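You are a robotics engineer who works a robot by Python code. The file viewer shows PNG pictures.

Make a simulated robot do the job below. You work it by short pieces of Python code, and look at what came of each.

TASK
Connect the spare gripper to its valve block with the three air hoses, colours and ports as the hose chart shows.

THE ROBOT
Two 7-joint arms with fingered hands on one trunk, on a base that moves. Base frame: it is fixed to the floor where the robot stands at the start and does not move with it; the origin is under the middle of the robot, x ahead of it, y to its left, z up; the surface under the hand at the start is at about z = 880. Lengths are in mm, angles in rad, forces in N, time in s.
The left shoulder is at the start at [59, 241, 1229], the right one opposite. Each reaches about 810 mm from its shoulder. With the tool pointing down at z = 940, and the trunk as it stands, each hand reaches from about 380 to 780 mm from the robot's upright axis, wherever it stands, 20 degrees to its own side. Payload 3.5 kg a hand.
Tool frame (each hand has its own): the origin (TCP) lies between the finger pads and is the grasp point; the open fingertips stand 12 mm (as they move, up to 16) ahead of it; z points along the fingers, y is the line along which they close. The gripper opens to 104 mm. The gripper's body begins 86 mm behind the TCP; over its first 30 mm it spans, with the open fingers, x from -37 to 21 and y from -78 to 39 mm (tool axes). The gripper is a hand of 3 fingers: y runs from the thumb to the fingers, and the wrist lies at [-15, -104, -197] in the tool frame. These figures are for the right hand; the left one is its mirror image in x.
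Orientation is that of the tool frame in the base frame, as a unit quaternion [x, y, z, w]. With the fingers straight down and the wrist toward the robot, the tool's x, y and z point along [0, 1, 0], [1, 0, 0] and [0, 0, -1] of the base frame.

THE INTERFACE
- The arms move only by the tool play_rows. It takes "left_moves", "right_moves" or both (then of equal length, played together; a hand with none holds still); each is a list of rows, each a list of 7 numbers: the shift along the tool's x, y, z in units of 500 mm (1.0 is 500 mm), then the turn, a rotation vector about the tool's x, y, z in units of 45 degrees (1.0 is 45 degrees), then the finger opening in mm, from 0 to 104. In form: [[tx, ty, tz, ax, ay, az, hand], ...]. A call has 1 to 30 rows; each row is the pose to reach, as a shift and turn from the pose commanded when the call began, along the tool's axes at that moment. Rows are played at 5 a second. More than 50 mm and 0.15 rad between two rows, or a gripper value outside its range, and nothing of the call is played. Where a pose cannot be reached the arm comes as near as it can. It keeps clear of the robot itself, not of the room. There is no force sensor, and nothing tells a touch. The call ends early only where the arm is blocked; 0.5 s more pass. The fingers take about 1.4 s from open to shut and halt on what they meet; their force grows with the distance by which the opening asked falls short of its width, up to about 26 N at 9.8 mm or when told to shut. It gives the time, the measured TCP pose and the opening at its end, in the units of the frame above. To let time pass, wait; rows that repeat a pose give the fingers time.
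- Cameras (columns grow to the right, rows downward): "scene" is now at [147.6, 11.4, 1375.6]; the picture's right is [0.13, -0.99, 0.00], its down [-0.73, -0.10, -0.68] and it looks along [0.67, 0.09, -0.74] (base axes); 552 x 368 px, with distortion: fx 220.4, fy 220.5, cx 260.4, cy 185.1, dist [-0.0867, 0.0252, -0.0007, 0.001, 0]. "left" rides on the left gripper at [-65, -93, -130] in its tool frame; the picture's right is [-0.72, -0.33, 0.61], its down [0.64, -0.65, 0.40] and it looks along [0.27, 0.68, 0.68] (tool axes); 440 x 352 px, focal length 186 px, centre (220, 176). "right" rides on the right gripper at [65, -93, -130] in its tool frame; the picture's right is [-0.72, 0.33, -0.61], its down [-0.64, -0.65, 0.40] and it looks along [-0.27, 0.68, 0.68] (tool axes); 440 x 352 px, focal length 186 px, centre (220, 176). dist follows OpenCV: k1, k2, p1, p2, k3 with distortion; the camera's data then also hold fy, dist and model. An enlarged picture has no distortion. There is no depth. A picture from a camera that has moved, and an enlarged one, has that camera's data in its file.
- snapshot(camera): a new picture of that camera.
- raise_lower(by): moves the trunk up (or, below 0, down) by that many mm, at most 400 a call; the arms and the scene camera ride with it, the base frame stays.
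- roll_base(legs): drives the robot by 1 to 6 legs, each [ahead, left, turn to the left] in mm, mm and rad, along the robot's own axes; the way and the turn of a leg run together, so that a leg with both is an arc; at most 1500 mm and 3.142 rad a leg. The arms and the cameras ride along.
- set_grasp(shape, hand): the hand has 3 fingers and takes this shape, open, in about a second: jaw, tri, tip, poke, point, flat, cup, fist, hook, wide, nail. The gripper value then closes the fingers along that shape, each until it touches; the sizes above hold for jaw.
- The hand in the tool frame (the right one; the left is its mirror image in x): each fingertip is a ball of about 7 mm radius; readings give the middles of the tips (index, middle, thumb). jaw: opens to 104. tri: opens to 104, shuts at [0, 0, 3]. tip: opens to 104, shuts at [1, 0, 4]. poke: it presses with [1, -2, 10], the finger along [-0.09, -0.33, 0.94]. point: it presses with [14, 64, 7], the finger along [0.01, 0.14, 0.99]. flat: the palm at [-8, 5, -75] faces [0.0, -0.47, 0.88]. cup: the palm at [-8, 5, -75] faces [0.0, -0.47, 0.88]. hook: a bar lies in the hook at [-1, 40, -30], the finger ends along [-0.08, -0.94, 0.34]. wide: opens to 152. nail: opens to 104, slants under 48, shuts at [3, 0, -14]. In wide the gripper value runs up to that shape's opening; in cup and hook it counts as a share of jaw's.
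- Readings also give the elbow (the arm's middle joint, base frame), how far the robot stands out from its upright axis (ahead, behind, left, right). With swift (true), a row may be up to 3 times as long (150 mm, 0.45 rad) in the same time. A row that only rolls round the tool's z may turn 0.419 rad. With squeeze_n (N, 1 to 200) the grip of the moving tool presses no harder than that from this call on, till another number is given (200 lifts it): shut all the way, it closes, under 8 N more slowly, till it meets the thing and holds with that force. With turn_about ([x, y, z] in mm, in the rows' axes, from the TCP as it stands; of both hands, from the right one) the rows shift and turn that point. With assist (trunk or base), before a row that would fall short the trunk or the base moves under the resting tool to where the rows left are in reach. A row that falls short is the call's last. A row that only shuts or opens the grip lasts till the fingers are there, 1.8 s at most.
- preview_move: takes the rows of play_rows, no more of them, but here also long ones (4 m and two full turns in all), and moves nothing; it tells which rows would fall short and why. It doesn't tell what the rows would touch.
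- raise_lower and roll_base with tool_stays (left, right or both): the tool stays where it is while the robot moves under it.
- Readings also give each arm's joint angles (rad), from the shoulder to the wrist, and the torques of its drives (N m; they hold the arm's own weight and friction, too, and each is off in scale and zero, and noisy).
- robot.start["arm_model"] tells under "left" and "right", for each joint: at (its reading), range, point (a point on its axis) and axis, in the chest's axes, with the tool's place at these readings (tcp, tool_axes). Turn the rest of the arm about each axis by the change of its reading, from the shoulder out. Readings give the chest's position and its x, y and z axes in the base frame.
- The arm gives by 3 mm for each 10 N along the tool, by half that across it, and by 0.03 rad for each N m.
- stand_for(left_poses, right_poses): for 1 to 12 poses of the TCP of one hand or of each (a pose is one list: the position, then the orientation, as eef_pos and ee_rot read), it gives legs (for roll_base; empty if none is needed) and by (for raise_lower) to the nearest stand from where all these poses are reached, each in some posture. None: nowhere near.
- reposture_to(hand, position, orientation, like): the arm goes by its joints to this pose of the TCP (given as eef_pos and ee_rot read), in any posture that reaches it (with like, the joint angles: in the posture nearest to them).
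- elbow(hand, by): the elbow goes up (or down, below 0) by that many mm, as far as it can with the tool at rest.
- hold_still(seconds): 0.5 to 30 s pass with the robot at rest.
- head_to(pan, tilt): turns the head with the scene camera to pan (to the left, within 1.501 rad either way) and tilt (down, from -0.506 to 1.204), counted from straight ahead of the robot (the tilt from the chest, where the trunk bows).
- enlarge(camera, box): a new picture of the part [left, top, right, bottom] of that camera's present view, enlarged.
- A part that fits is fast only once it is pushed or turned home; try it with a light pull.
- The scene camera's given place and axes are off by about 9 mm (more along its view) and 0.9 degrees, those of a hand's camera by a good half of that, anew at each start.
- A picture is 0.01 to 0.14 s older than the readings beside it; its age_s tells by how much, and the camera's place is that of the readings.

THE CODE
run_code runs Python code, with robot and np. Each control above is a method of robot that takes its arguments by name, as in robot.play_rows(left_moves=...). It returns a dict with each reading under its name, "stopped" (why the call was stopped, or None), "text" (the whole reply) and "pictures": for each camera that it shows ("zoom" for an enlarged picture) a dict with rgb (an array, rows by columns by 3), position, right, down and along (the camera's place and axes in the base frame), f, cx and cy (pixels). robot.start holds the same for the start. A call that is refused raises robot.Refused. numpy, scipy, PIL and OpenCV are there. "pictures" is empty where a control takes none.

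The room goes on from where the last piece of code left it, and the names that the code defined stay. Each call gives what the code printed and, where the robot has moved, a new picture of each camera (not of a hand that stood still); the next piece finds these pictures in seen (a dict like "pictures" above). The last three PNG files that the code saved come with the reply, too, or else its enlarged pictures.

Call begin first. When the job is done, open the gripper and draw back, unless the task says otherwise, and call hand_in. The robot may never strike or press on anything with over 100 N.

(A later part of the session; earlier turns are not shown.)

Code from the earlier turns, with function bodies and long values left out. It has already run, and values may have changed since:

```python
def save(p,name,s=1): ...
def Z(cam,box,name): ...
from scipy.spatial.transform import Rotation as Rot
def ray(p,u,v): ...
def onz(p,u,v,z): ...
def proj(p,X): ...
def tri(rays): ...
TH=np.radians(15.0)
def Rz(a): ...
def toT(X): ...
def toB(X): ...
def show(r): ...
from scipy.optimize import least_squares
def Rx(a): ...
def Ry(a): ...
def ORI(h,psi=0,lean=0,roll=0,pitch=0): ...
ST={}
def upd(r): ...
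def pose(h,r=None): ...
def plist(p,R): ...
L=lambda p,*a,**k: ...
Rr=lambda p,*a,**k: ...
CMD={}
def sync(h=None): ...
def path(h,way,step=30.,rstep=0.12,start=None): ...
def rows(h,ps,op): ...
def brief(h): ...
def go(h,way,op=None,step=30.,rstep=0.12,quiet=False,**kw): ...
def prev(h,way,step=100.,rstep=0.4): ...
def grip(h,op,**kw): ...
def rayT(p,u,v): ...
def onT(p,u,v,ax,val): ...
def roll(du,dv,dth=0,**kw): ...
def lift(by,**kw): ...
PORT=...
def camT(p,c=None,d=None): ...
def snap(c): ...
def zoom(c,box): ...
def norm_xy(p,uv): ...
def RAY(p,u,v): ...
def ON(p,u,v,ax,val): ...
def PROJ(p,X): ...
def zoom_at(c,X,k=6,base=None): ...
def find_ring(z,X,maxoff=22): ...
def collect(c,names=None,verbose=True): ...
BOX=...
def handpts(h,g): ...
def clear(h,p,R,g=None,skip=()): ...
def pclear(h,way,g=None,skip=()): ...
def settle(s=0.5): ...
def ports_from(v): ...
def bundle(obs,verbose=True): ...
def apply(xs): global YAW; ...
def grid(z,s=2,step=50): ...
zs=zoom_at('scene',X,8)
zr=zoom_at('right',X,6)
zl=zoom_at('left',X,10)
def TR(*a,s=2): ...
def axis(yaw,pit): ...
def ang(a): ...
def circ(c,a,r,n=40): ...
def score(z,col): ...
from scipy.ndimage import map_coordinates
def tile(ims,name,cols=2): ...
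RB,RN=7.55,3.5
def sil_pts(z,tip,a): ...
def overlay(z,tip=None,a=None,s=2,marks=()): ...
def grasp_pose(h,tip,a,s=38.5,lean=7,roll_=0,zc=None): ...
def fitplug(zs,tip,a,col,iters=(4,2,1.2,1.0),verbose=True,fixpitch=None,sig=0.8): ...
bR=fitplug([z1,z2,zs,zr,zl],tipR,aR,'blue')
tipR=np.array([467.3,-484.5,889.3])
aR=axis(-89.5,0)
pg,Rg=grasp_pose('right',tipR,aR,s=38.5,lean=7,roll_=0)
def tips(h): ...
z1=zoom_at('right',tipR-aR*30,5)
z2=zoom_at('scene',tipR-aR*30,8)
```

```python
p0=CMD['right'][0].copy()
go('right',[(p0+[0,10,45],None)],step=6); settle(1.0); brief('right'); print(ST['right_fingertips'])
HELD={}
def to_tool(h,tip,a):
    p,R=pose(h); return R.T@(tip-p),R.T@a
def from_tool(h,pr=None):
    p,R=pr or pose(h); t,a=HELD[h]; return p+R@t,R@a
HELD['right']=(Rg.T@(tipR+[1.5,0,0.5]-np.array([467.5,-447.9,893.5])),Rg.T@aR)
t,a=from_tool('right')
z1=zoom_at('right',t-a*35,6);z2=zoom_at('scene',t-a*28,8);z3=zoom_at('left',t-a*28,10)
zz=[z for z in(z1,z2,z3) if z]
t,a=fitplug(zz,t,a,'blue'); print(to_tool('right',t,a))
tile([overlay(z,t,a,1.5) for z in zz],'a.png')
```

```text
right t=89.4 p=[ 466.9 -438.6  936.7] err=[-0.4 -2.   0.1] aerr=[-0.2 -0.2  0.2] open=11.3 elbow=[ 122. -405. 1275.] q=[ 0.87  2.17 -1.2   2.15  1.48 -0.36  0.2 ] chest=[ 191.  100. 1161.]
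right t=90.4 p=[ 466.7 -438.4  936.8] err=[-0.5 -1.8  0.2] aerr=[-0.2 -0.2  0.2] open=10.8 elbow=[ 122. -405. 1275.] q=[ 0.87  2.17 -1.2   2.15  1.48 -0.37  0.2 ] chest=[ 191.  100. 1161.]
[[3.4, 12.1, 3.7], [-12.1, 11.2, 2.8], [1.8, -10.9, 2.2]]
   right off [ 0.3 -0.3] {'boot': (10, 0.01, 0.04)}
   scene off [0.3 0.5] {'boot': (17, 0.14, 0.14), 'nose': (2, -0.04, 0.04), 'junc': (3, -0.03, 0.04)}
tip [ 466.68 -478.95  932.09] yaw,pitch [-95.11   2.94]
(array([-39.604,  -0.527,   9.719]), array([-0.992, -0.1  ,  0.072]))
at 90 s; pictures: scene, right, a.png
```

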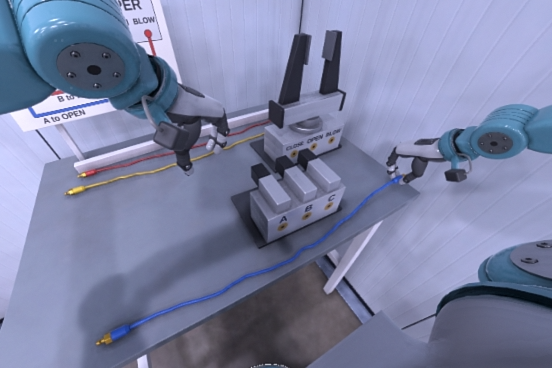

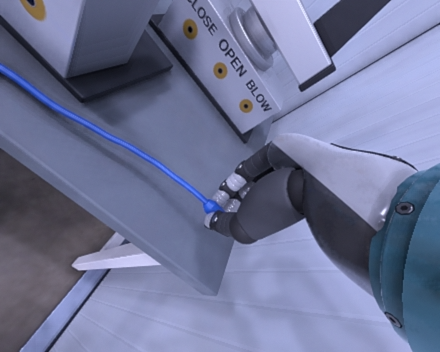

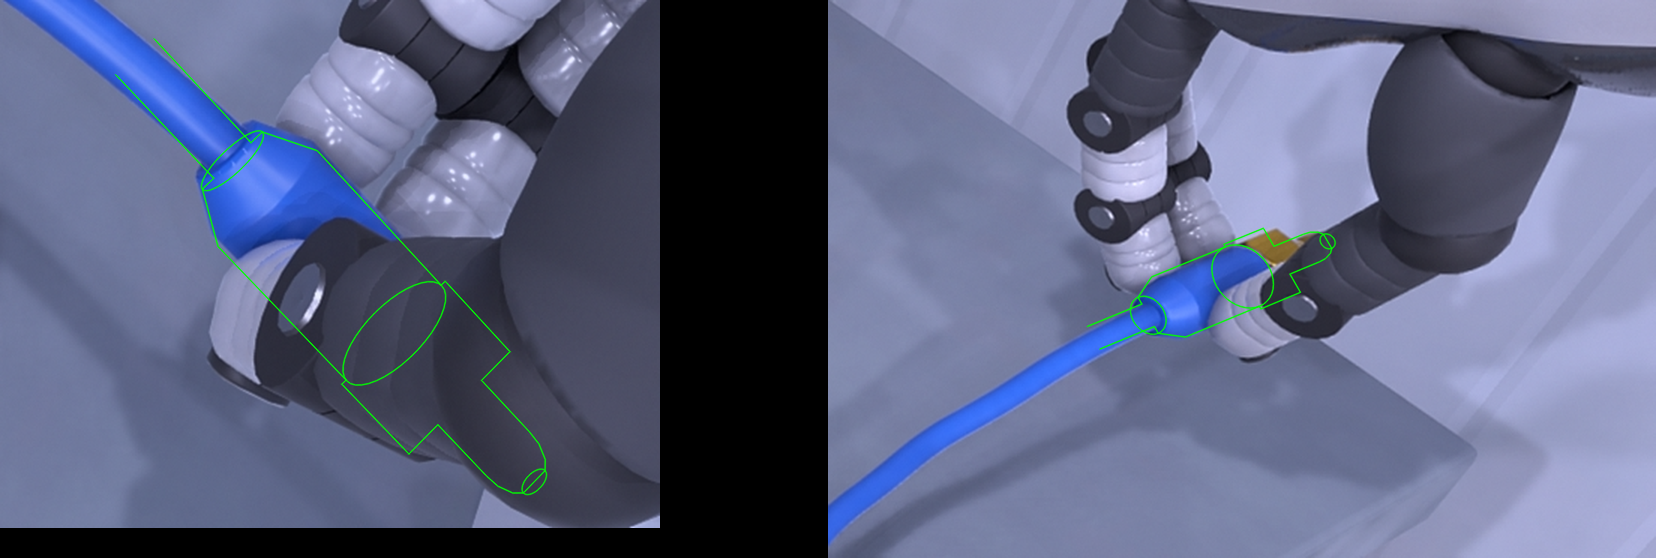

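```python
go('right',[(p0+[0,8,8],None)],step=10)
ims=[]
for i in range(4):
    settle(2.0); print(ST['t'],ST['right_opening'],ST['right_fingertips'])
    if i in(0,3): ims.append(zoom('right',[180,175,253,234])['rgb'])
tile(ims,'a.png')
```

```text
right t=91.7 p=[ 467.6 -437.7  899.3] err=[ 0.4  0.9 -0.3] aerr=[-0.2 -0.2  0.2] open=10.7 elbow=[ 133. -416. 1258.] q=[ 0.88  2.09 -1.31  2.13  1.24 -0.32  0.37] chest=[ 191.  100. 1161.]
93.7 10.9 [[3.4, 12.1, 3.7], [-11.2, 11.4, 3.9], [-1.0, -11.0, 1.1]]
95.7 11.0 [[3.0, 11.5, 2.8], [-11.2, 11.4, 3.9], [-1.0, -11.0, 1.1]]
97.7 11.0 [[3.0, 11.5, 2.8], [-11.2, 11.4, 3.9], [-1.0, -11.0, 1.1]]
99.7 10.4 [[4.1, 12.4, 2.9], [-11.2, 11.4, 3.9], [-1.0, -11.0, 1.1]]
at 100 s; pictures: scene, right, a.png
```

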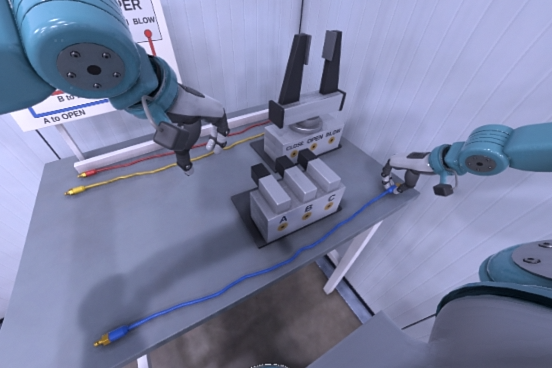

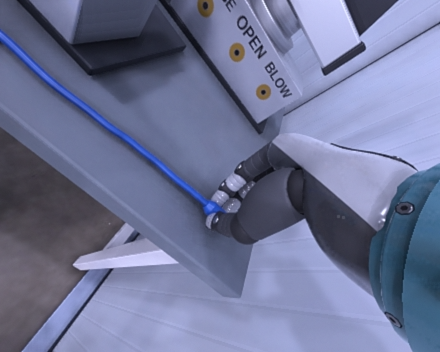

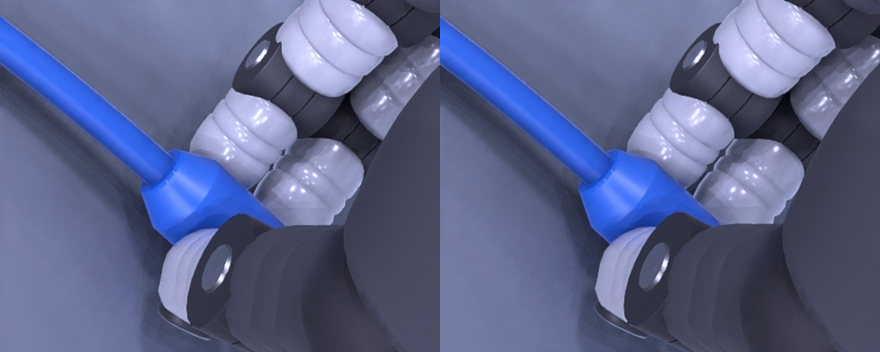

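```python
HELD['right']=(np.array([-39.6,-0.5,9.0]),np.array([-0.992,-0.08,0.09]))
def tool_for(h,tip,a,roll_=0,ref=None):
    # tool pose that puts the held plug at tip/a, with the hand rolled roll_ about the plug's axis
    t,at=HELD[h]; at=at/np.linalg.norm(at)
    R=ORI(h,ang(a)[0],7,roll_) if ref is None else ref
    v=np.cross(R@at,a); s=np.linalg.norm(v)
    if s>1e-9: R=Rot.from_rotvec(v/s*np.arctan2(s,(R@at)@a)).as_matrix()@R
    return tip-R@t,R
aO=axis(YAW['OPEN'],0)
pre=tool_for('right',PORT['OPEN']-aO*35,aO,-8)
way=[(p0+[0,10,40],None),([510,-400,945],ORI('right',-55,7,0)),([570,-355,945],ORI('right',-20,7,-5)),pre]
print(pre[0],pclear('right',way,15,skip=('table',)),clear('right',*tool_for('right',PORT['OPEN']+aO*14,aO,-8),15))
prev('right',way+[tool_for('right',PORT['OPEN']+aO*18,aO,-8)])
```

```text
[ 606.735 -337.06   936.874] (34.2, 'valve', 6) (-5.1, 'gfingR', 16)
preview right 8 : every row is in reach
right fingertips at the last pose, as now bent (base frame): [[715.0, -146.0, 932.0], [730.0, -140.0, 932.0], [729.0, -165.0, 937.0]]
at 100 s; pictures: scene
```

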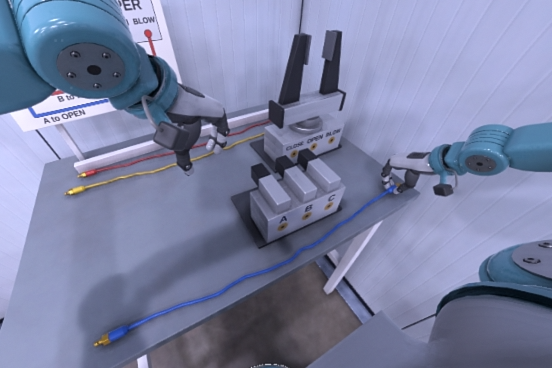

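```python
for rl in(-8,0,5,10,15,20):
    P=tool_for('right',PORT['OPEN']+aO*14,aO,rl); print(rl,clear('right',*P,15),clear('right',*P,15,skip=('grip',)),(P[0]+P[1]@[-15,-104,-197]).round(0))
pre=tool_for('right',PORT['OPEN']-aO*35,aO,10)
way=[(p0+[0,10,40],None),([510,-400,945],ORI('right',-55,7,0)),([570,-355,945],ORI('right',-20,7,5)),pre]
print(pclear('right',way,15,skip=('table',)))
go('right',way,step=15,rstep=0.08); settle(); brief('right'); print(ST['stands out'])
```

```text
-8 (-5.1, 'gfingR', 16) (-5.1, 'gfingR', 16) [ 662. -412. 1147.]
0 (-1.2, 'gfingR', 16) (-1.2, 'gfingR', 16) [ 662. -441. 1134.]
5 (-0.4, 'cross', 15) (-0.4, 'cross', 15) [ 663. -459. 1124.]
10 (-1.0, 'cross', 15) (-1.0, 'cross', 15) [ 663. -475. 1112.]
15 (-1.1, 'cross', 15) (-1.1, 'cross', 15) [ 663. -490. 1099.]
20 (-1.2, 'cross', 15) (-1.2, 'cross', 15) [ 663. -504. 1085.]
(41.3, 'wall', 16)
right t=105.2 p=[ 607.3 -340.   935.6] err=[ 0.5 -1.2 -0.4] aerr=[-0.1  0.2  0.3] open=9.9 elbow=[ 342. -407. 1117.] q=[ 1.32  1.18 -1.07  1.08  2.2  -1.67 -1.78] chest=[ 191.  100. 1161.]
right t=105.8 p=[ 607.4 -339.8  935.5] err=[ 0.6 -1.  -0.5] aerr=[ 0.1 -0.   0.1] open=9.9 elbow=[ 341. -409. 1110.] q=[ 1.31  1.18 -1.07  1.08  2.21 -1.67 -1.78] chest=[ 191.  100. 1161.]
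[522.0, 240.0, 312.0, 628.0]
at 106 s; pictures: scene, right
```

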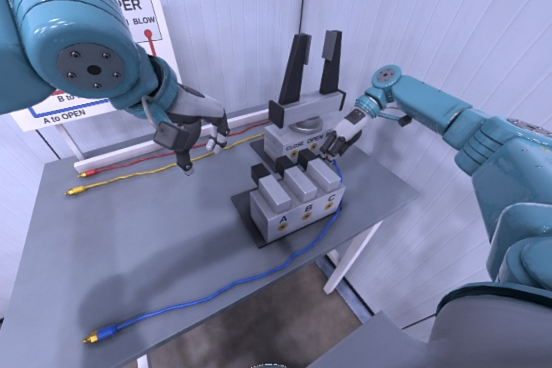

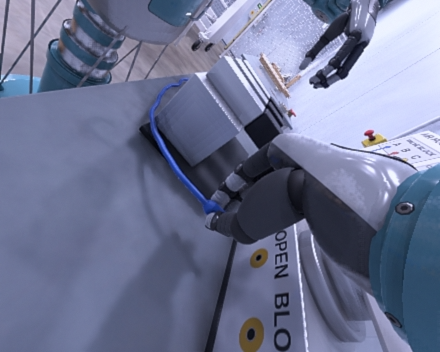

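```python
t,a=from_tool('right')
z1=zoom_at('right',t-a*25,4);z2=zoom_at('scene',t,8);z3=zoom_at('left',t,8)
zz=[z for z in(z1,z2,z3) if z]
tile([overlay(z,t,a,1.5,['OPEN']) for z in zz]+[zoom_at('scene',[640,-430,1070],3)['rgb']],'a.png')
```

```text
at 106 s; pictures: a.png
```

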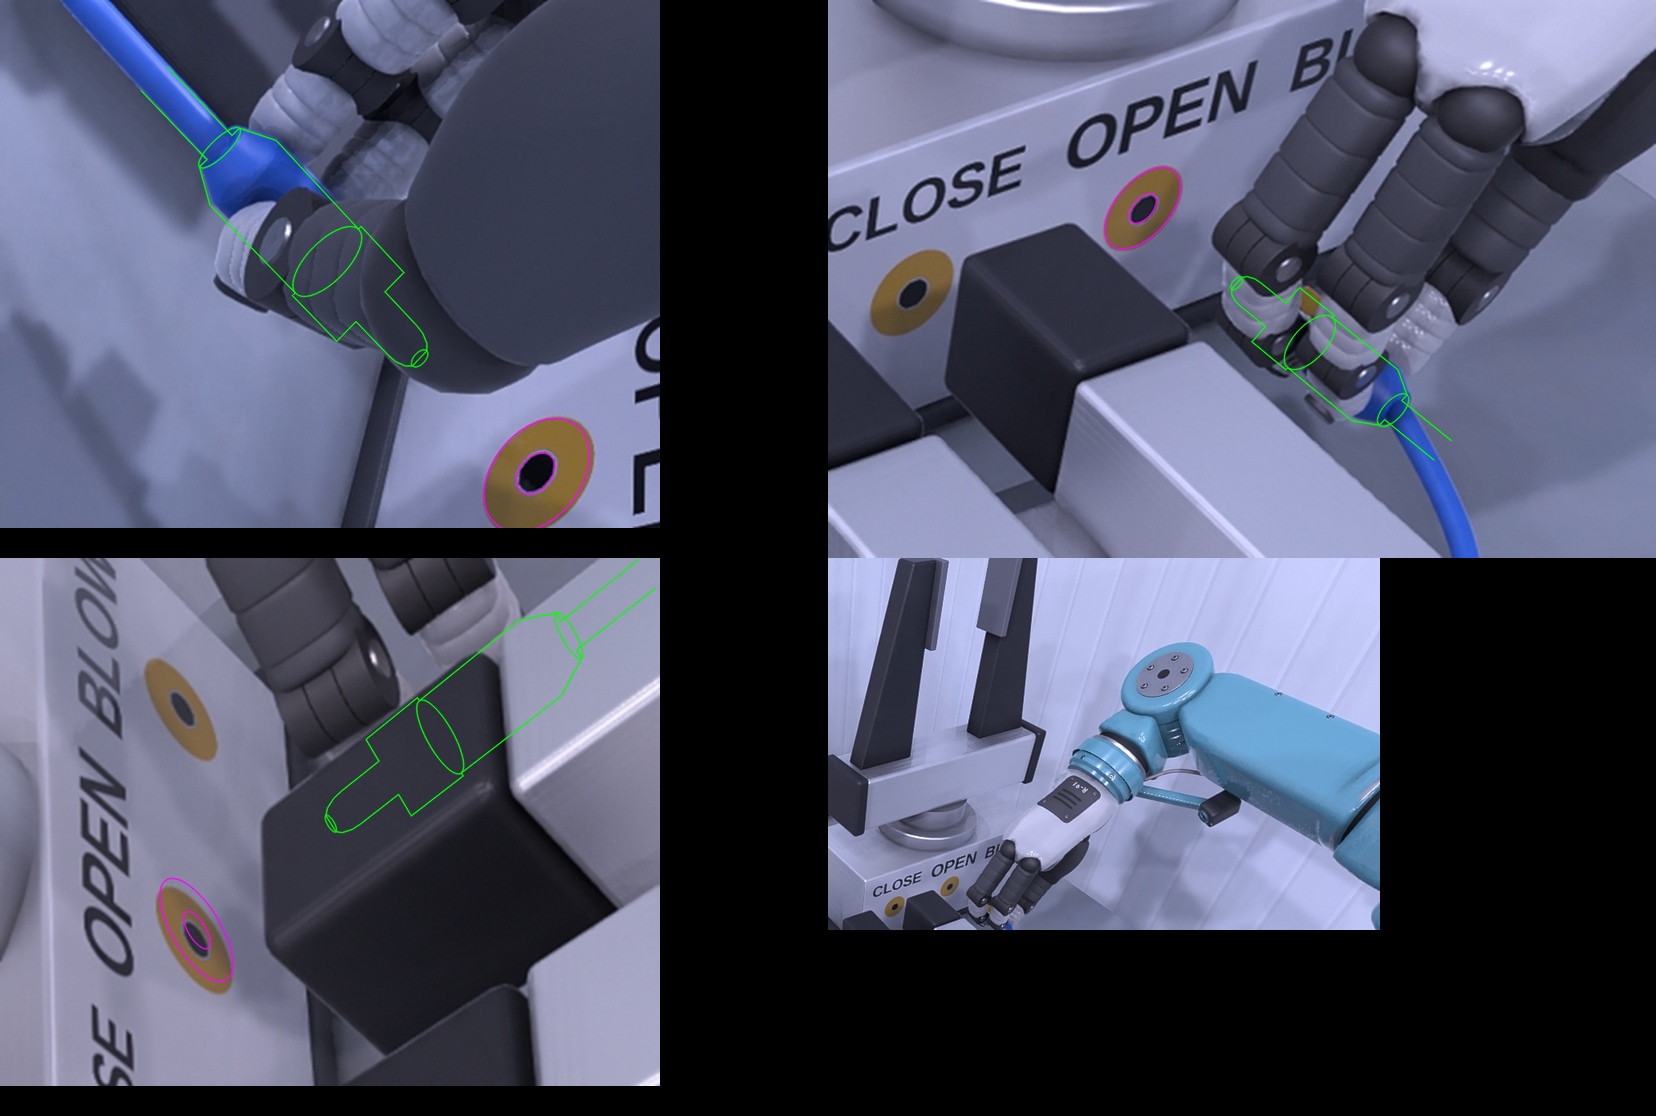

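```python
AM=robot.start['arm_model']
def chest():
    return toT(ST['chest position']),Rz(-TH)@np.array(ST['chest axes'],float).T
def fk(h,q,ch=None):
    m=AM[h]; R=np.eye(3); t=np.zeros(3); J=[]
    for i in range(7):
        a=np.array(m['axis'][i]);p=np.array(m['point'][i]); J.append((R@p+t,R@a))
        Ri=Rot.from_rotvec(a/np.linalg.norm(a)*(q[i]-m['at'][i])).as_matrix()
        t=R@(p-Ri@p)+t; R=R@Ri
    c,Rc=ch or chest()
    return c+Rc@(R@np.array(m['tcp'])+t),Rc@R@np.array(m['tool_axes']).T,[(c+Rc@p,Rc@a) for p,a in J]
for h in('left','right'):
    p,R,J=fk(h,ST[h+'_joint angles']); print(p-pose(h)[0],np.degrees(Rot.from_matrix(R@pose(h)[1].T).as_rotvec()),J[3][0],toT(ST[h+'_elbow']),J[5][0])
def ik(h,p,R,q0=None,ch=None,n=40):
    q=np.array(q0 if q0 is not None else ST[h+'_joint angles'],float); rg=np.array(AM[h]['range']); lo,hi=rg[:,0]+.05,rg[:,1]-.05; ch=ch or chest()
    for it in range(n):
        pp,RR,J=fk(h,q,ch); e=np.r_[p-pp,200*Rot.from_matrix(R@RR.T).as_rotvec()]
        if np.linalg.norm(e)<0.5: break
        Jm=np.array([np.r_[np.cross(a,pp-o),200*a] for o,a in J]).T
        free=np.ones(7,bool)
        for _ in range(3):
            Jf=Jm*free; dq=Jf.T@np.linalg.solve(Jf@Jf.T+200*np.eye(6),e)
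            bad=((q<=lo)&(dq<0))|((q>=hi)&(dq>0))
            if not bad.any(): break
            free&=~bad
        dq*=min(1,0.4/max(abs(dq).max(),1e-9)); q=np.clip(q+dq,lo,hi)
    return q,np.linalg.norm(e),J
def cam_in_tool(h):
    s=snap(h); o,Rc=camT(s); p,R=pose(h); return R.T@(o-p),R.T@Rc
CIT={h:cam_in_tool(h) for h in('left','right')}; print(CIT)
def seg_blocked(o,P,skip=('table',)):
    S=o+np.linspace(0,0.93,60)[:,None]*(P-o)
    for n,(lo,hi) in BOX.items():
        if n not in skip and ((S>np.array(lo)-3)&(S<np.array(hi)+3)).all(1).any(): return n
def view_search(h,P,Cs,g=20,psis=range(-60,91,15),leans=(-30,-15,0,15,30),rolls=(-45,-30,-15,0,15),top=8,ch=None):
    ct,Rct=CIT[h]; out=[]; ch=ch or chest(); sh=fk(h,ST[h+'_joint angles'],ch)[2][1][0]; sg=1 if h=='left' else -1
    for C in Cs:
        C=np.array(C,float)
        if seg_blocked(C,P): continue
        for ps in psis:
            for le in leans:
                for rl in rolls:
                    R=ORI(h,sg*ps,le,sg*rl); p=C-R@ct; c=(P-C)@(R@Rct)
                    if c[2]<=0: continue
                    uu,vv=sg*186*c[0]/c[2],186*c[1]/c[2]
                    if not((45<uu<170 and abs(vv)<135) or (-100<uu<170 and -135<vv<-75)): continue
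                    w=p+R@np.array([15*sg,-104,-197]); d=np.linalg.norm(w-sh)
                    if d>565: continue
                    cl=clear(h,p,R,g)
                    if cl[0]<25: continue
                    out.append((np.linalg.norm(Rot.from_matrix(R@CMD[h][1].T).as_rotvec())*100+d*0.3,C,p,(sg*ps,le,sg*rl),round(d),cl,(round(uu),round(vv))))
    out.sort(key=lambda t:t[0]); res=[]
    for o in out[:60]:
        q,e,J=ik(h,o[2],ORI(h,*o[3]),ch=ch)
        if e<2: res.append(o); print(o[1],o[2].round(0),*o[3:],q.round(2))
        if len(res)>=top: break
    return res
res=view_search('left',np.array([670,-334,931.]),[(u,v,z) for u in(655,675) for v in(-40,-90,-140) for z in(1020,1070,1120,1170)])
```

```text
[-0.375 -0.192 -1.566] [ 0.002 -0.144 -0.024] [ 499.031  360.576 1249.361] [ 496.934  359.328 1249.5  ] [ 521.324   83.108 1277.878]
[-1.358  1.294  0.085] [0.092 0.063 0.098] [ 341.926 -409.927 1112.859] [ 341.133 -409.132 1110.3  ] [ 613.82  -476.255 1111.535]
{'left': (array([ -62.776, -102.859, -131.838]), array([[-0.717,  0.643,  0.27 ],
       [-0.334, -0.657,  0.676],
       [ 0.612,  0.394,  0.686]])), 'right': (array([  68.335, -100.866, -138.854]), array([[-0.721, -0.644, -0.257],
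       [ 0.327, -0.643,  0.692],
       [-0.611,  0.415,  0.674]]))}
[ 655.  -40. 1170.] [ 712.  -67. 1003.] (75, -30, 15) 553 (75.4, 'solA', 2) (161, -40) [ 1.75 -0.14 -1.46  0.85  1.55 -1.06  0.95]
at 106 s; pictures: none, as the robot has not moved
```

```python
c,Rc=chest()
for dv,dth in((-30,0),(-30,-10)):
    b=np.array([132.6,99.7,0]); Rr_=Rz(np.radians(dth)); ch=(b+[65,dv,0]+Rr_@(c-b),Rr_@Rc); print(dv,dth)
    res=view_search('left',np.array([670,-334,931.]),[(u,v,z) for u in(655,675) for v in(-40,-90,-140) for z in(1020,1070,1120,1170)],ch=ch,top=6)
    q,e,J=ik('right',*tool_for('right',PORT['OPEN']+aO*14,aO,5),ch=ch); print('right',q.round(2),e,J[3][0].round(0))
```

```text
-30 0
[ 655.  -40. 1120.] [761. -98. 988.] (30, 0, 0) 544 (87.3, 'cross', 6) (85, -126) [ 1.77 -0.16 -1.52  0.94  1.54 -0.98  0.06]
[ 655.  -40. 1170.] [ 761.  -98. 1038.] (30, 0, 0) 549 (89.2, 'cross', 6) (94, -100) [ 1.86 -0.18 -1.47  0.89  1.59 -1.06  0.03]
[ 655.  -40. 1070.] [ 776. -124.  969.] (30, 0, -15) 529 (57.1, 'solA', 17) (110, -111) [ 1.67 -0.08 -1.55  1.07  1.37 -0.66  0.17]
[ 655.  -40. 1120.] [ 776. -124. 1019.] (30, 0, -15) 529 (73.0, 'cross', 6) (123, -83) [ 1.74 -0.08 -1.48  1.07  1.41 -0.75  0.16]
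[ 655.  -40. 1170.] [ 772.  -68. 1038.] (45, 0, 0) 530 (122.6, 'cross', 6) (155, -127) [ 1.89 -0.08 -1.53  1.06  1.44 -1.07  0.42]
[ 655.  -40. 1170.] [ 776. -124. 1069.] (30, 0, -15) 533 (78.5, 'cross', 0) (134, -59) [ 1.82 -0.1  -1.42  1.04  1.47 -0.83  0.12]
right [ 1.28  1.27 -1.08  1.38  2.17 -1.52 -1.62] 0.2333804968230368 [ 383. -451. 1120.]
-30 -10
[ 655.  -40. 1120.] [761. -98. 988.] (30, 0, 0) 501 (87.3, 'cross', 6) (85, -126) [ 1.79  0.16 -1.56  1.27  1.44 -0.98  0.3 ]
[ 655.  -90. 1170.] [ 788. -132. 1059.] (30, 15, 0) 533 (61.2, 'cross', 6) (131, -132) [ 1.95 -0.06 -1.57  1.03  1.37 -1.09  0.22]
[ 655.  -40. 1170.] [ 761.  -98. 1038.] (30, 0, 0) 506 (89.2, 'cross', 6) (94, -100) [ 1.87  0.15 -1.51  1.24  1.51 -1.06  0.26]
[ 675.  -40. 1170.] [ 781.  -98. 1038.] (30, 0, 0) 522 (92.0, 'cross', 6) (108, -107) [ 1.86  0.11 -1.5   1.12  1.54 -1.06  0.17]
[ 655.  -90. 1120.] [ 761. -148.  988.] (30, 0, 0) 532 (37.4, 'cross', 6) (90, -104) [ 1.79 -0.02 -1.55  1.05  1.46 -0.98  0.24]
[ 655.  -40. 1070.] [ 776. -124.  969.] (30, 0, -15) 486 (57.1, 'solA', 17) (110, -111) [ 1.7   0.22 -1.6   1.38  1.18 -0.67  0.47]
right [ 1.41  0.93 -1.13  1.18  2.06 -1.61 -1.62] 0.05488798540031938 [ 384. -438. 1105.]
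at 106 s; pictures: none, as the robot has not moved
```

```python
keep=CMD['right']
roll(62,-20,tool_stays='right'); settle(); print(pose('right')[0]-keep[0]); brief('right')
way=[([730,-60,1050],ORI('left',30,0,0)),([761,-95,1000],ORI('left',30,0,-5))]
print(pclear('left',way,20)); prev('left',way)
go('left',way,op=20); settle()
t,a=from_tool('right')
z3=zoom_at('left',t,5)
save(overlay(z3,t,a,2,['OPEN']),'a.png')
```

```text
base [194.2  78.5] 0.1 stopped None stands [505.0, 240.0, 312.0, 612.0]
[ 0.865 -1.218 -0.79 ]
right t=108.6 p=[ 607.6 -339.9  935.2] err=[0.1 0.1 0.2] aerr=[0. 0. 0.] open=9.8 elbow=[ 338. -457. 1134.] q=[ 1.16  1.43 -1.06  1.48  2.33 -1.49 -1.73] chest=[ 253.   79. 1161.]
(84.1, 'solA', 0)
preview left 2 : every row is in reach
left fingertips at the last pose, as now bent (base frame): [[778.0, 79.0, 1000.0], [790.0, 91.0, 1000.0], [736.0, 129.0, 996.0]]
left t=110.6 p=[ 760.1  -94.1 1002. ] err=[-0.9  0.9  2. ] aerr=[ 0.2 -0.  -0.1] open=20.4 elbow=[ 572.  258. 1171.] q=[ 1.77 -0.11 -1.5   1.02  1.49 -0.92  0.1 ] chest=[ 252.   79. 1161.]
at 111 s; pictures: scene, left, a.png
```

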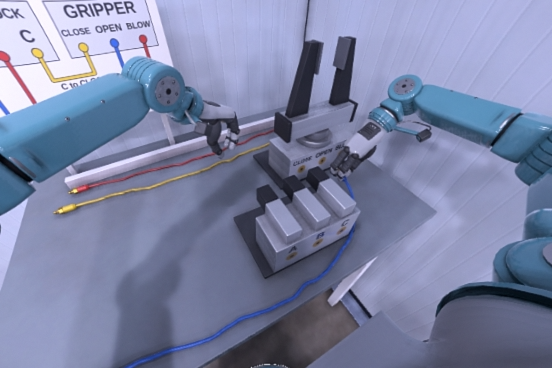

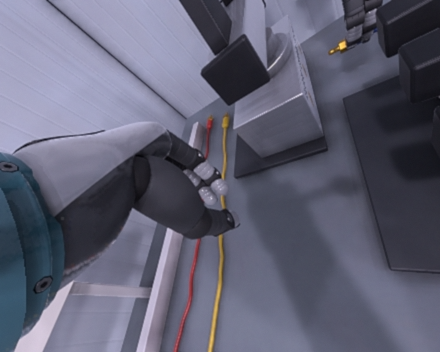

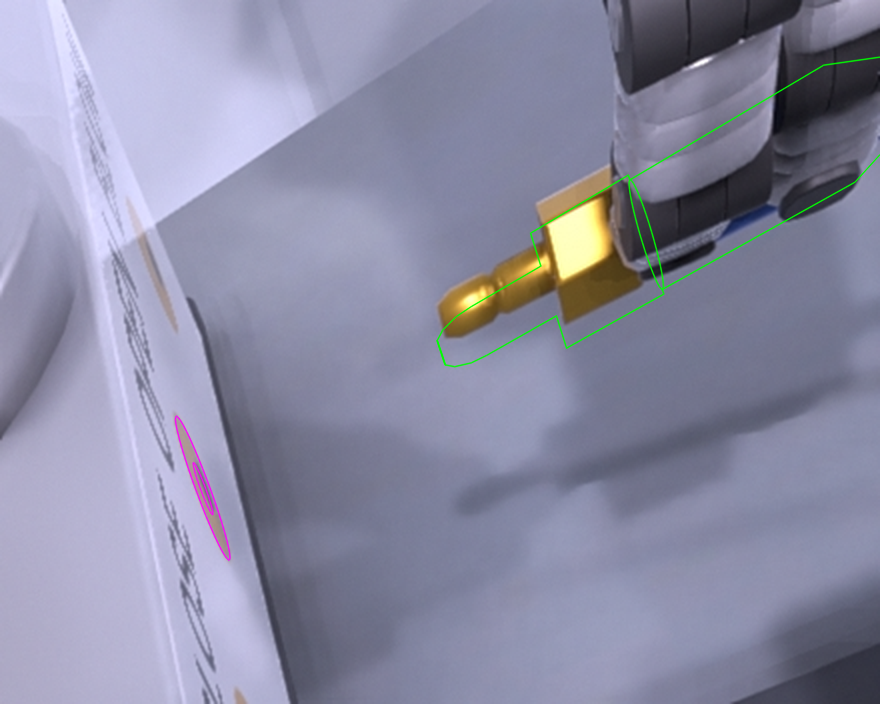

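```python
def ring_off(z,name):
    f=find_ring(z,PORT[name],8)
    if f is None or f['res']>0.45: return None
    q=np.array([z['cx'],z['cy']])+z['f']*f['xy']; o,R=camT(z)
    return (q-PROJ(z,PORT[name]))/(z['f']/((PORT[name]-o)@R[:,2]))
def anchor(z,names,tip=None):
    # shift the picture's camera so that the port rings fall where they are seen
    offs=[]
    for n in names:
        o=ring_off(z,n)
        if o is not None: offs.append(o); break
    if not offs: z['sig']=0.8; return None
    off=offs[0]; o,R=camT(z); z['position']=np.array(z['position'],float)-toB(R[:,:2]@off); z['sig']=0.12; return off.round(2)
def edge(img,q,d,lo,hi,ref):
    ss=np.arange(lo,hi,0.25); Q=q+ss[:,None]*d; H,W=img.shape
    if Q.min()<1 or Q[:,0].max()>W-2 or Q[:,1].max()>H-2: return None
    v=map_coordinates(img,[Q[:,1],Q[:,0]],order=1); k=np.where((v[:-1]>0)&(v[1:]<=0))[0]
    if len(k)==0: return None
    k=k[np.argmin(abs(ss[k]-ref))]; return Q[k]+d*0.125
def fitplug(zs,tip,a,col,iters=(5,3,2,1.2,1.0),verbose=True,fixpitch=None,prior=(5,5,5,10,10)):
    nz=len(zs); x=np.r_[tip,ang(a),np.zeros(2*nz)].astype(float); xi=x.copy()
    SC=[{'b':score(z,col),'n':score(z,'brass')} for z in zs]; cT=[camT(z) for z in zs]
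    sig=np.repeat([z.get('sig',0.8) for z in zs],2)
    PX=[z['f']/((tip-c[0])@c[1][:,2]) for z,c in zip(zs,cT)]
    for rng in iters:
        tip,a=x[:3],axis(*x[3:5]); M=[]
        for iz,(z,sc) in enumerate(zip(zs,SC)):
            px=PX[iz]; o=cT[iz][0]; off=x[5+2*iz:7+2*iz]*px
            n=np.cross(a,tip-o);n/=np.linalg.norm(n); m=np.cross(n,a); m*=np.sign(m@(o-tip))
            w=(tip-a*20-o);w/=np.linalg.norm(w); cs=abs(w@a); sn=np.sqrt(1-cs*cs); behind=w@a>0
            e=PROJ(z,tip)-PROJ(z,tip-a*20); e/=np.linalg.norm(e); dn=np.array([-e[1],e[0]]); dn*=np.sign(dn@(PROJ(z,tip+n)-PROJ(z,tip)))
            for kind,ts,r,tol in(('nose',(3.5,4.2,5,5.8,9.5,10.5,11.5,12.5),RN,0.6),('hex',(15.5,17,18.5,20,21.5,23,24.5),8.1,0.9)):
                for t in ts:
                    if kind=='nose' and behind and (14-t)*sn<7.4*cs: continue
                    q=PROJ(z,tip-a*t)+off; E=[]
                    for sg in(1,-1):
                        qe=PROJ(z,tip-a*t+sg*r*n)+off; E.append(edge(sc['n'],qe,sg*dn,-(rng+.3)*px,(rng+.3)*px,0))
                    if E[0] is None or E[1] is None: continue
                    wexp=abs((PROJ(z,tip-a*t+r*n)-PROJ(z,tip-a*t-r*n))@dn)
                    if abs(abs((E[0]-E[1])@dn)-wexp)/2/px>tol: continue
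                    M.append((iz,t,0,0,n,m,(E[0]+E[1])/2,dn,px,kind,0))
            for t in np.arange(28,47.5,1.5):
                for sg in(1,-1):
                    Q=edge(sc['b'],PROJ(z,tip-a*t+sg*RB*n)+off,sg*dn,-rng*px,rng*px,0)
                    if Q is not None: M.append((iz,t,sg*RB,0,n,m,Q,sg*dn,px,'boot',0))
            for t in (49.5,51,52.5):
                E=[edge(sc['b'],PROJ(z,tip-a*t+sg*(RB-(t-48)/2)*n)+off,sg*dn,-(rng+1)*px,(rng+1)*px,0) for sg in(1,-1)]
                if E[0] is not None and E[1] is not None: M.append((iz,t,0,0,n,m,(E[0]+E[1])/2,dn,px,'cone',0))
            if col!='yellow':
                for ph in np.radians([-50,-30,-10,10,30,50]):
                    cn,cm=RB*np.sin(ph),RB*np.cos(ph); Q=edge(sc['b'],PROJ(z,tip-a*26+cn*n+cm*m)+off,e,-rng*px,rng*px,0)
                    if Q is not None: M.append((iz,26,cn,cm,n,m,Q,e,px,'junc',0))
            ex=max(1.2*sn+1.8*cs,0.2*sn+2.7*cs,-1.8*sn+3.4*cs); Q=edge(sc['n'],PROJ(z,tip-a*1.2)+off,e,(ex-rng)*px,(ex+rng)*px,ex*px)
            if Q is not None: M+= [(iz,1.2,0,0,n,m,Q,e,px,'tip',ex)]*3
        def raw(x):
            tip,a=x[:3],axis(*x[3:5]); r=[]
            for iz,t,cn,cm,n,m,Q,d,px,kind,ex in M:
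                z=zs[iz];c=(tip-a*t+cn*n+cm*m-cT[iz][0])@cT[iz][1]; q=np.array([z['cx'],z['cy']])+z['f']*c[:2]/c[2]
                r.append(((q-Q)/px+x[5+2*iz:7+2*iz])@d+ex)
            return np.array(r)
        def res(x):
            e=raw(x)/(0.25*max(1,rng/1.5)); r=list(np.sign(e)*np.sqrt(np.log1p(e*e)))
            r+=list((x-xi)[:5]/np.array(prior))+list(x[5:]/sig)
            if fixpitch is not None: r+=[(x[4]-fixpitch)/0.1]
            return np.array(r)
        s=least_squares(res,x); x=s.x
    if verbose:
        r=raw(x); sd=np.sqrt(np.diag(np.linalg.inv(s.jac.T@s.jac)))
        for iz,z in enumerate(zs): print('  ',z['cam'],'off',x[5+2*iz:7+2*iz].round(1),{k:(len(e),round(float(np.median(e)),2),round(float(np.std(e)),2)) for k in('boot','cone','hex','nose','junc','tip') for e in [[ri for ri,mm in zip(r,M) if mm[0]==iz and mm[9]==k]] if e})
        print('tip',x[:3].round(2),'yaw,pitch',x[3:5].round(2),'sd',sd[:5].round(2))
    return x[:3],axis(*x[3:5])
res=view_search('left',np.array([665,-334,931.]),[(u,v,z) for u in(625,645) for v in(-160,-200,-240) for z in(1170,1220)],top=4)
print()
res2=view_search('left',np.array([665,-334,931.]),[(u,v,z) for u in(630,645) for v in(40,0,-40) for z in(990,1030)],top=4,rolls=(-60,-45,-30,-15))
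```

```text
[ 625. -160. 1220.] [ 754. -207. 1106.] (75, -30, -15) 540 (29.1, 'gfingL', 0) (151, 107) [ 1.91 -0.32 -1.52  0.98  1.04 -0.83  1.4 ]
[ 625. -160. 1170.] [ 728. -172. 1024.] (90, -30, 0) 518 (40.3, 'cross', 0) (160, 59) [ 1.83 -0.27 -1.58  1.16  1.   -1.07  1.78]
[ 625. -160. 1220.] [ 728. -172. 1074.] (90, -30, 0) 524 (41.5, 'cross', 0) (143, 75) [ 1.93 -0.28 -1.53  1.11  1.12 -1.11  1.71]
[ 645. -160. 1220.] [ 748. -172. 1074.] (90, -30, 0) 537 (41.5, 'cross', 0) (156, 89) [ 1.93 -0.31 -1.54  1.    1.15 -1.07  1.63]

[ 630.   40. 1030.] [725. -73. 929.] (15, 0, -15) 496 (34.7, 'table', 2) (28, -101) [ 1.54  0.11 -1.5   1.31  1.52 -0.67 -0.2 ]
[ 630.   40. 1030.] [755. -59. 949.] (15, 15, -15) 477 (54.8, 'table', 2) (43, -133) [ 1.66  0.15 -1.62  1.42  1.17 -0.6   0.1 ]
[ 630.   40. 1030.] [762. -63. 967.] (30, 0, -30) 465 (68.5, 'table', 2) (116, -100) [ 1.53  0.24 -1.53  1.49  0.91 -0.43  0.51]
[ 645.   40. 1030.] [740. -73. 929.] (15, 0, -15) 509 (34.7, 'table', 2) (35, -107) [ 1.53  0.09 -1.47  1.22  1.58 -0.69 -0.3 ]
at 111 s; pictures: none, as the robot has not moved
```

```python
VHI=([728,-168,1074],ORI('left',85,-28,0)); VLO=([757,-60,960],ORI('left',22,5,-24))
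def look(h,w,X,names,k=6):
    if w is not None:
        c=pclear(h,[w]); assert c[0]>15,c
        go(h,[w],quiet=True,step=40,rstep=0.14); settle()
    z=zoom_at(h,X,k); print(h,'anchor',anchor(z,names)); return z
t,a=from_tool('right'); mid=(t+PORT['OPEN'])/2-a*8
zlo=look('left',VLO,mid,['OPEN','CLOSE'],7)
zhi=look('left',VHI,mid,['OPEN'],6)
zown=look('right',None,t-a*5,['OPEN'],3.5)
t,a=fitplug([zlo,zhi,zown],t+[0,-1,3],a,'blue'); print(to_tool('right',t,a))
tile([overlay(z,t,a,1.5,['OPEN']) for z in(zlo,zhi,zown)],'a.png',3)
```

```text
left anchor None
left anchor None
right anchor [ 0.6  -0.69]
   left off [0. 0.] {}
   left off [0. 0.] {}
   right off [0. 0.] {}
tip [ 647.74 -336.86  933.28] yaw,pitch [0.66 0.01] sd [ 5.  5.  5. 10. 10.]
(array([-39.791,  -1.147,   5.95 ]), array([-0.993, -0.082,  0.09 ]))
at 116 s; pictures: scene, right, left, a.png
```

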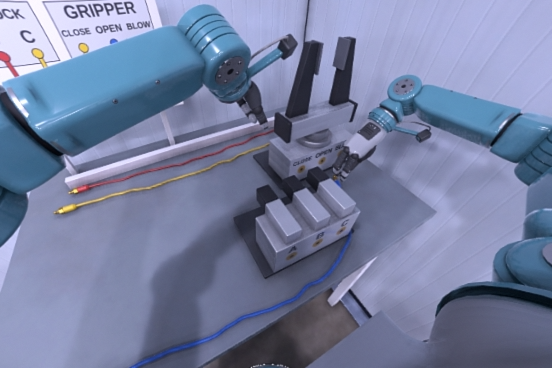

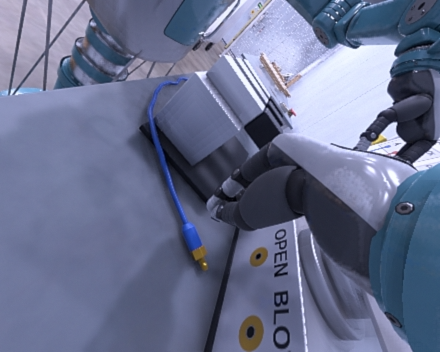

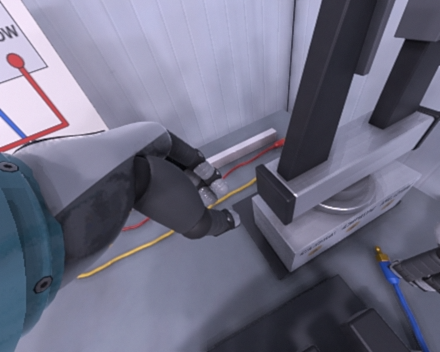

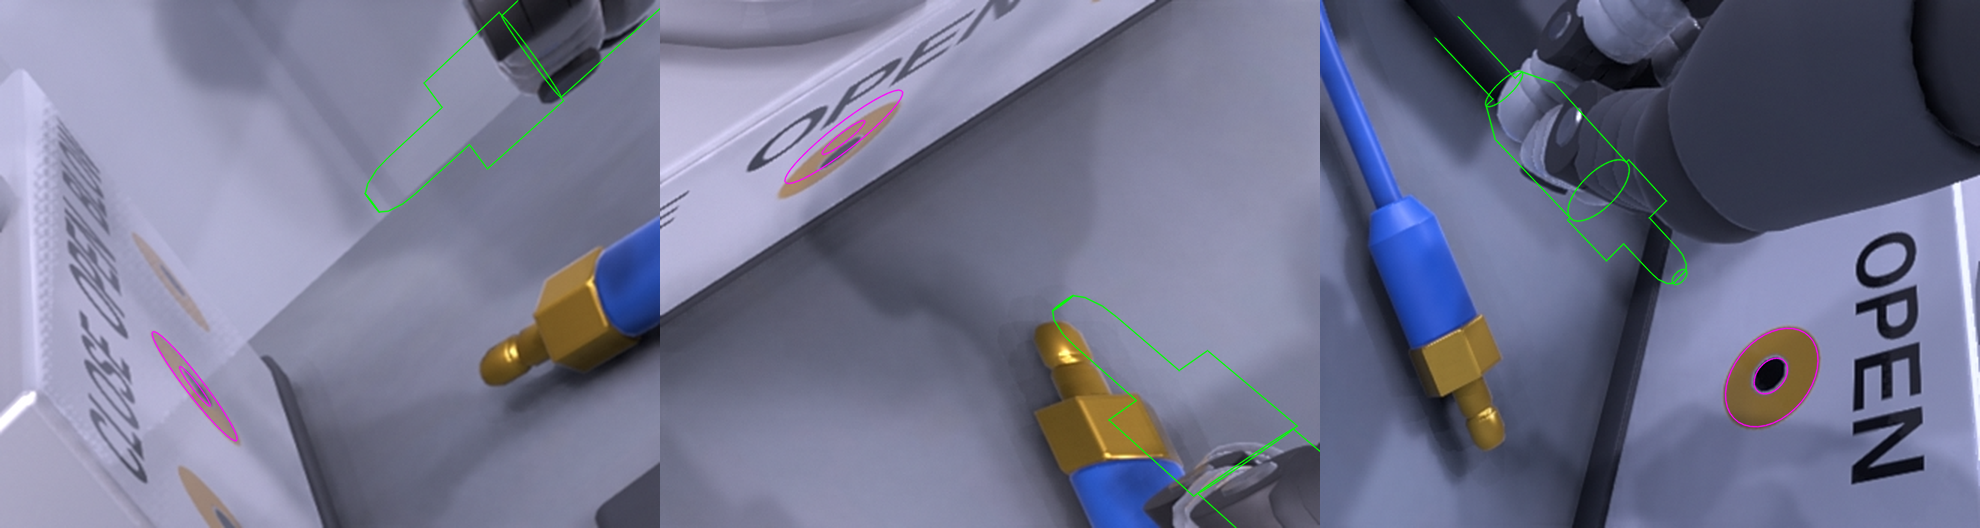

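```python
print(ST['right_opening'])
go('left',[([700,-60,1050],ORI('left',30,10,0))],quiet=True)
w=([560,-350,1020],ORI('right',-60,0,0)); print(pclear('right',[([590,-345,990],None),w],20),clear('right',np.array(w[0]),w[1],104))
go('right',[([590,-345,990],None),w],op=20)
ims=[]
for sh in('nail','tip','tri'):
    r=upd(robot.set_grasp(shape=sh,hand='right'))
    for g in (40,15,5):
        grip('right',g,quiet=True); settle(); print(sh,g,ST['right_opening'],ST['right_fingertips'])
        ims.append(zoom_at('scene',pose('right')[0]+[0,0,35],5)['rgb'])
tile(ims,'a.png',3)
```

```text
0.0
(35.3, 'wall', 16) (58.8, 'solC', 0)
right t=121.3 p=[ 559.5 -349.8 1020.7] err=[-0.5  0.2  0.7] aerr=[ 0.  -0.3  0.2] open=19.7 elbow=[ 201. -442. 1239.] q=[ 1.05  2.02 -0.88  2.13  2.1  -0.86 -0.44] chest=[ 255.   79. 1158.]
nail 40 40.4 [[1.4, 27.0, -13.9], [-9.0, -3.5, -47.6], [1.0, -27.7, -14.9]]
nail 15 15.3 [[2.5, 14.0, -13.8], [-9.0, -3.5, -47.6], [1.8, -16.1, -15.2]]
nail 5 6.3 [[4.6, 10.1, -13.6], [-9.0, -3.5, -47.6], [3.9, -10.9, -15.3]]
tip 40 41.5 [[0.4, 27.4, 3.7], [-9.0, -3.5, -47.6], [-0.3, -28.1, 2.9]]
tip 15 13.6 [[1.1, 14.6, 3.6], [-9.0, -3.5, -47.6], [-0.6, -15.4, 3.1]]
tip 5 5.6 [[0.8, 10.5, 3.7], [-9.0, -3.5, -47.6], [-0.4, -10.9, 2.8]]
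tri 40 41.7 [[8.0, 26.6, 4.6], [-9.8, 27.1, 4.0], [-0.3, -27.8, 2.4]]
tri 15 14.2 [[9.8, 14.9, 3.9], [-9.5, 14.9, 4.0], [0.6, -14.7, 2.7]]
tri 5 2.9 [[9.1, 8.6, 4.3], [-9.8, 8.7, 3.5], [0.2, -9.4, 3.7]]
at 142 s; pictures: scene, right, left, a.png
```

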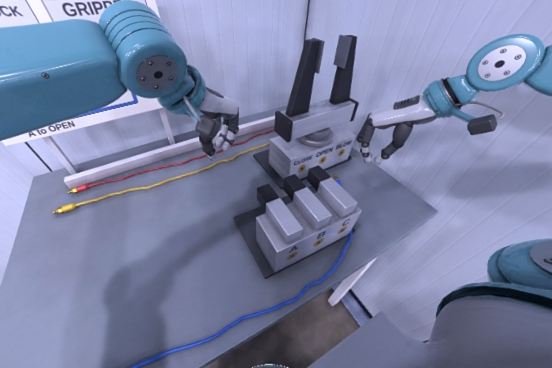

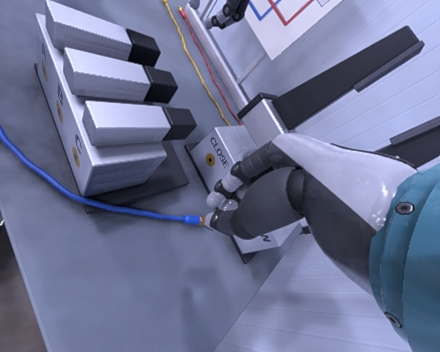

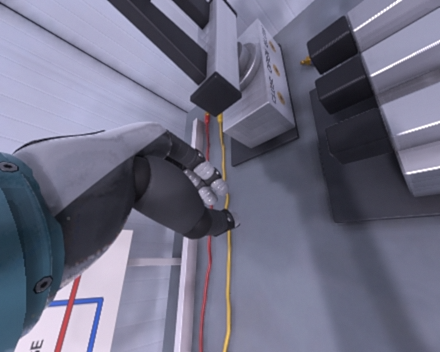

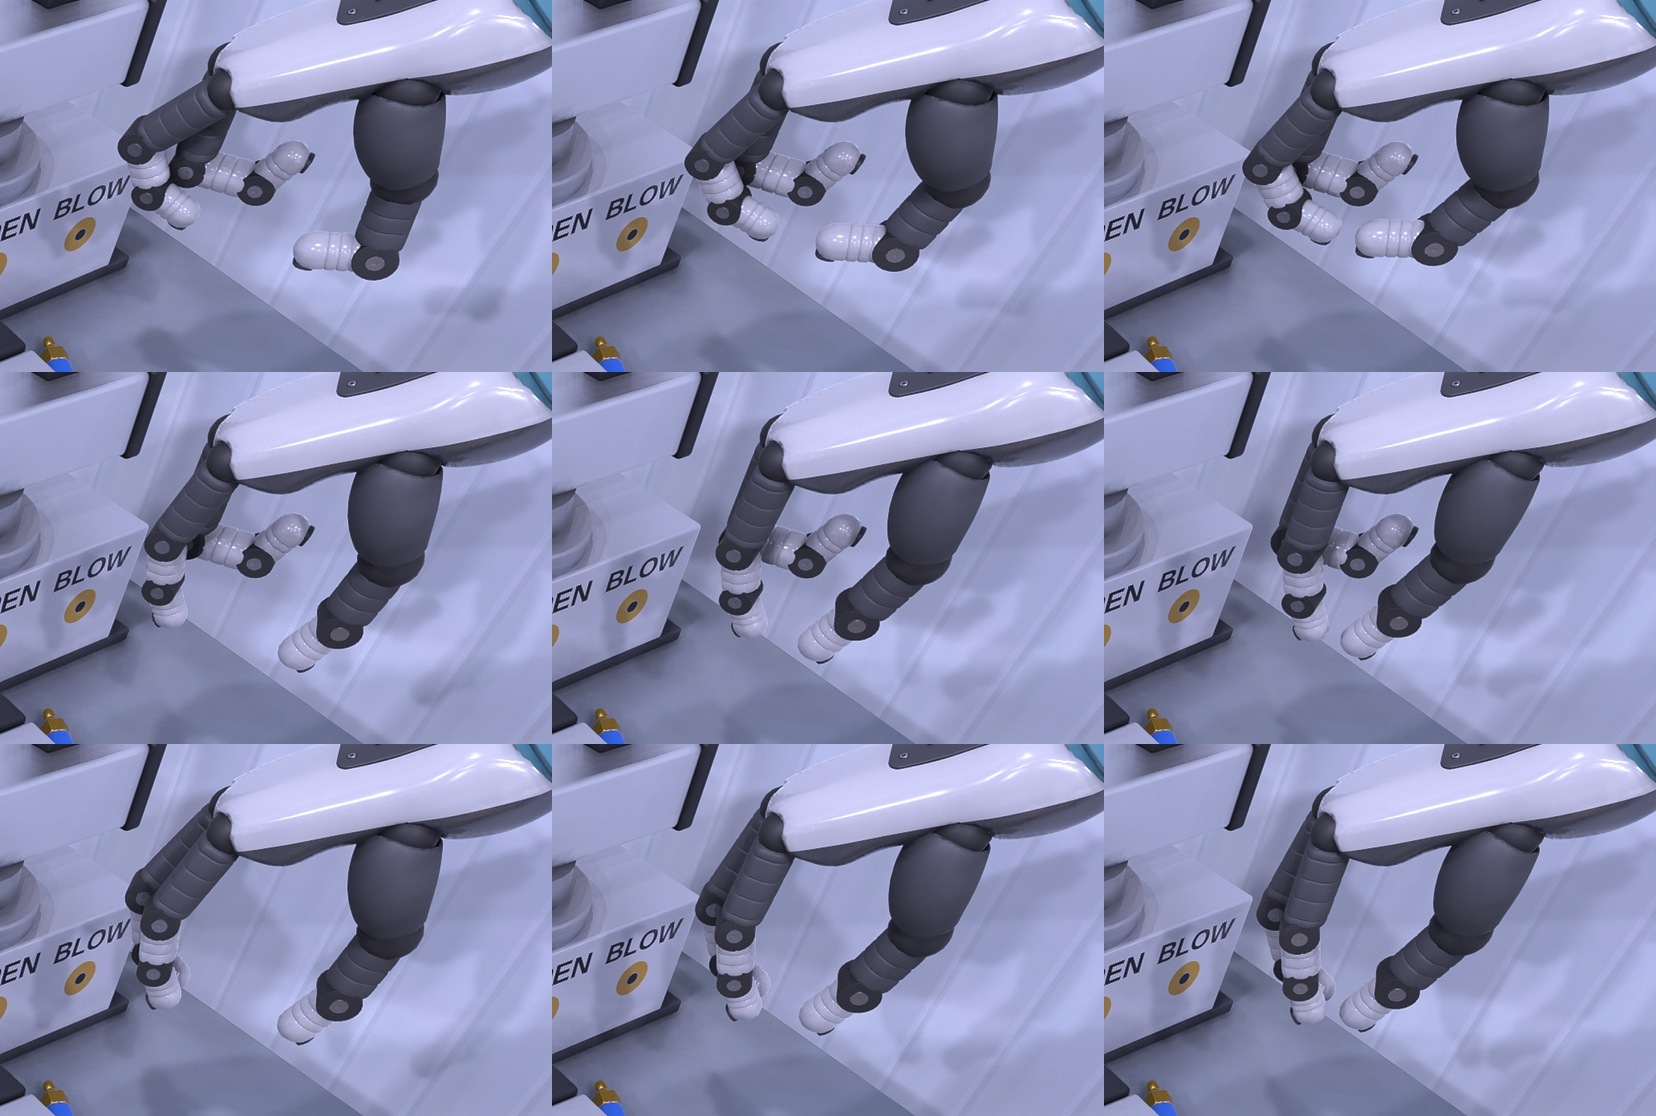

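```python
grip('right',40,quiet=True); settle()
t0,e=TR((zlo,(482+5),372),(zown,1490-1320,445),s=1.5); t1=ON(zown,(1395-1320)/1.5,203/1.5,2,889.3); print(t0,e,t1)
a0=t0-t1;a0[2]=0;a0/=np.linalg.norm(a0)
z1=zoom_at('right',t0-a0*28,6)
bR=fitplug([zlo,zhi,zown,z1],t0,a0,'blue')
tile([overlay(z,*bR,1.3) for z in(zlo,zhi,zown,z1)],'a.png',2)
```

```text
[ 650.1 -362.9  889.1] [0.2, 0.2] [ 605.334 -336.867  889.3  ]
   left off [ 0.2 -0. ] {'boot': (5, 0.26, 0.05), 'hex': (7, 0.05, 0.02), 'nose': (5, -0.01, 0.04), 'junc': (6, -0.08, 0.13), 'tip': (3, 1.0, 0.0)}
   left off [-0.7  2. ] {'boot': (4, 0.23, 0.0), 'hex': (5, -0.36, 0.01), 'nose': (7, -0.02, 0.02), 'junc': (6, 0.08, 0.1)}
   right off [0. 0.] {'boot': (26, -0.16, 0.12), 'cone': (3, -0.02, 0.05), 'hex': (6, -0.21, 0.01), 'nose': (8, -0.01, 0.02), 'junc': (6, -0.0, 0.07)}
   right off [-0.6 -0.1] {'boot': (26, -0.3, 0.09), 'cone': (3, -0.16, 0.02), 'hex': (5, 0.32, 0.02), 'nose': (4, -0.06, 0.02), 'junc': (6, 0.02, 0.12)}
tip [ 651.82 -363.35  889.46] yaw,pitch [-28.24   0.53] sd [0.23 0.28 0.36 0.19 0.26]
at 144 s; pictures: scene, right, a.png
```

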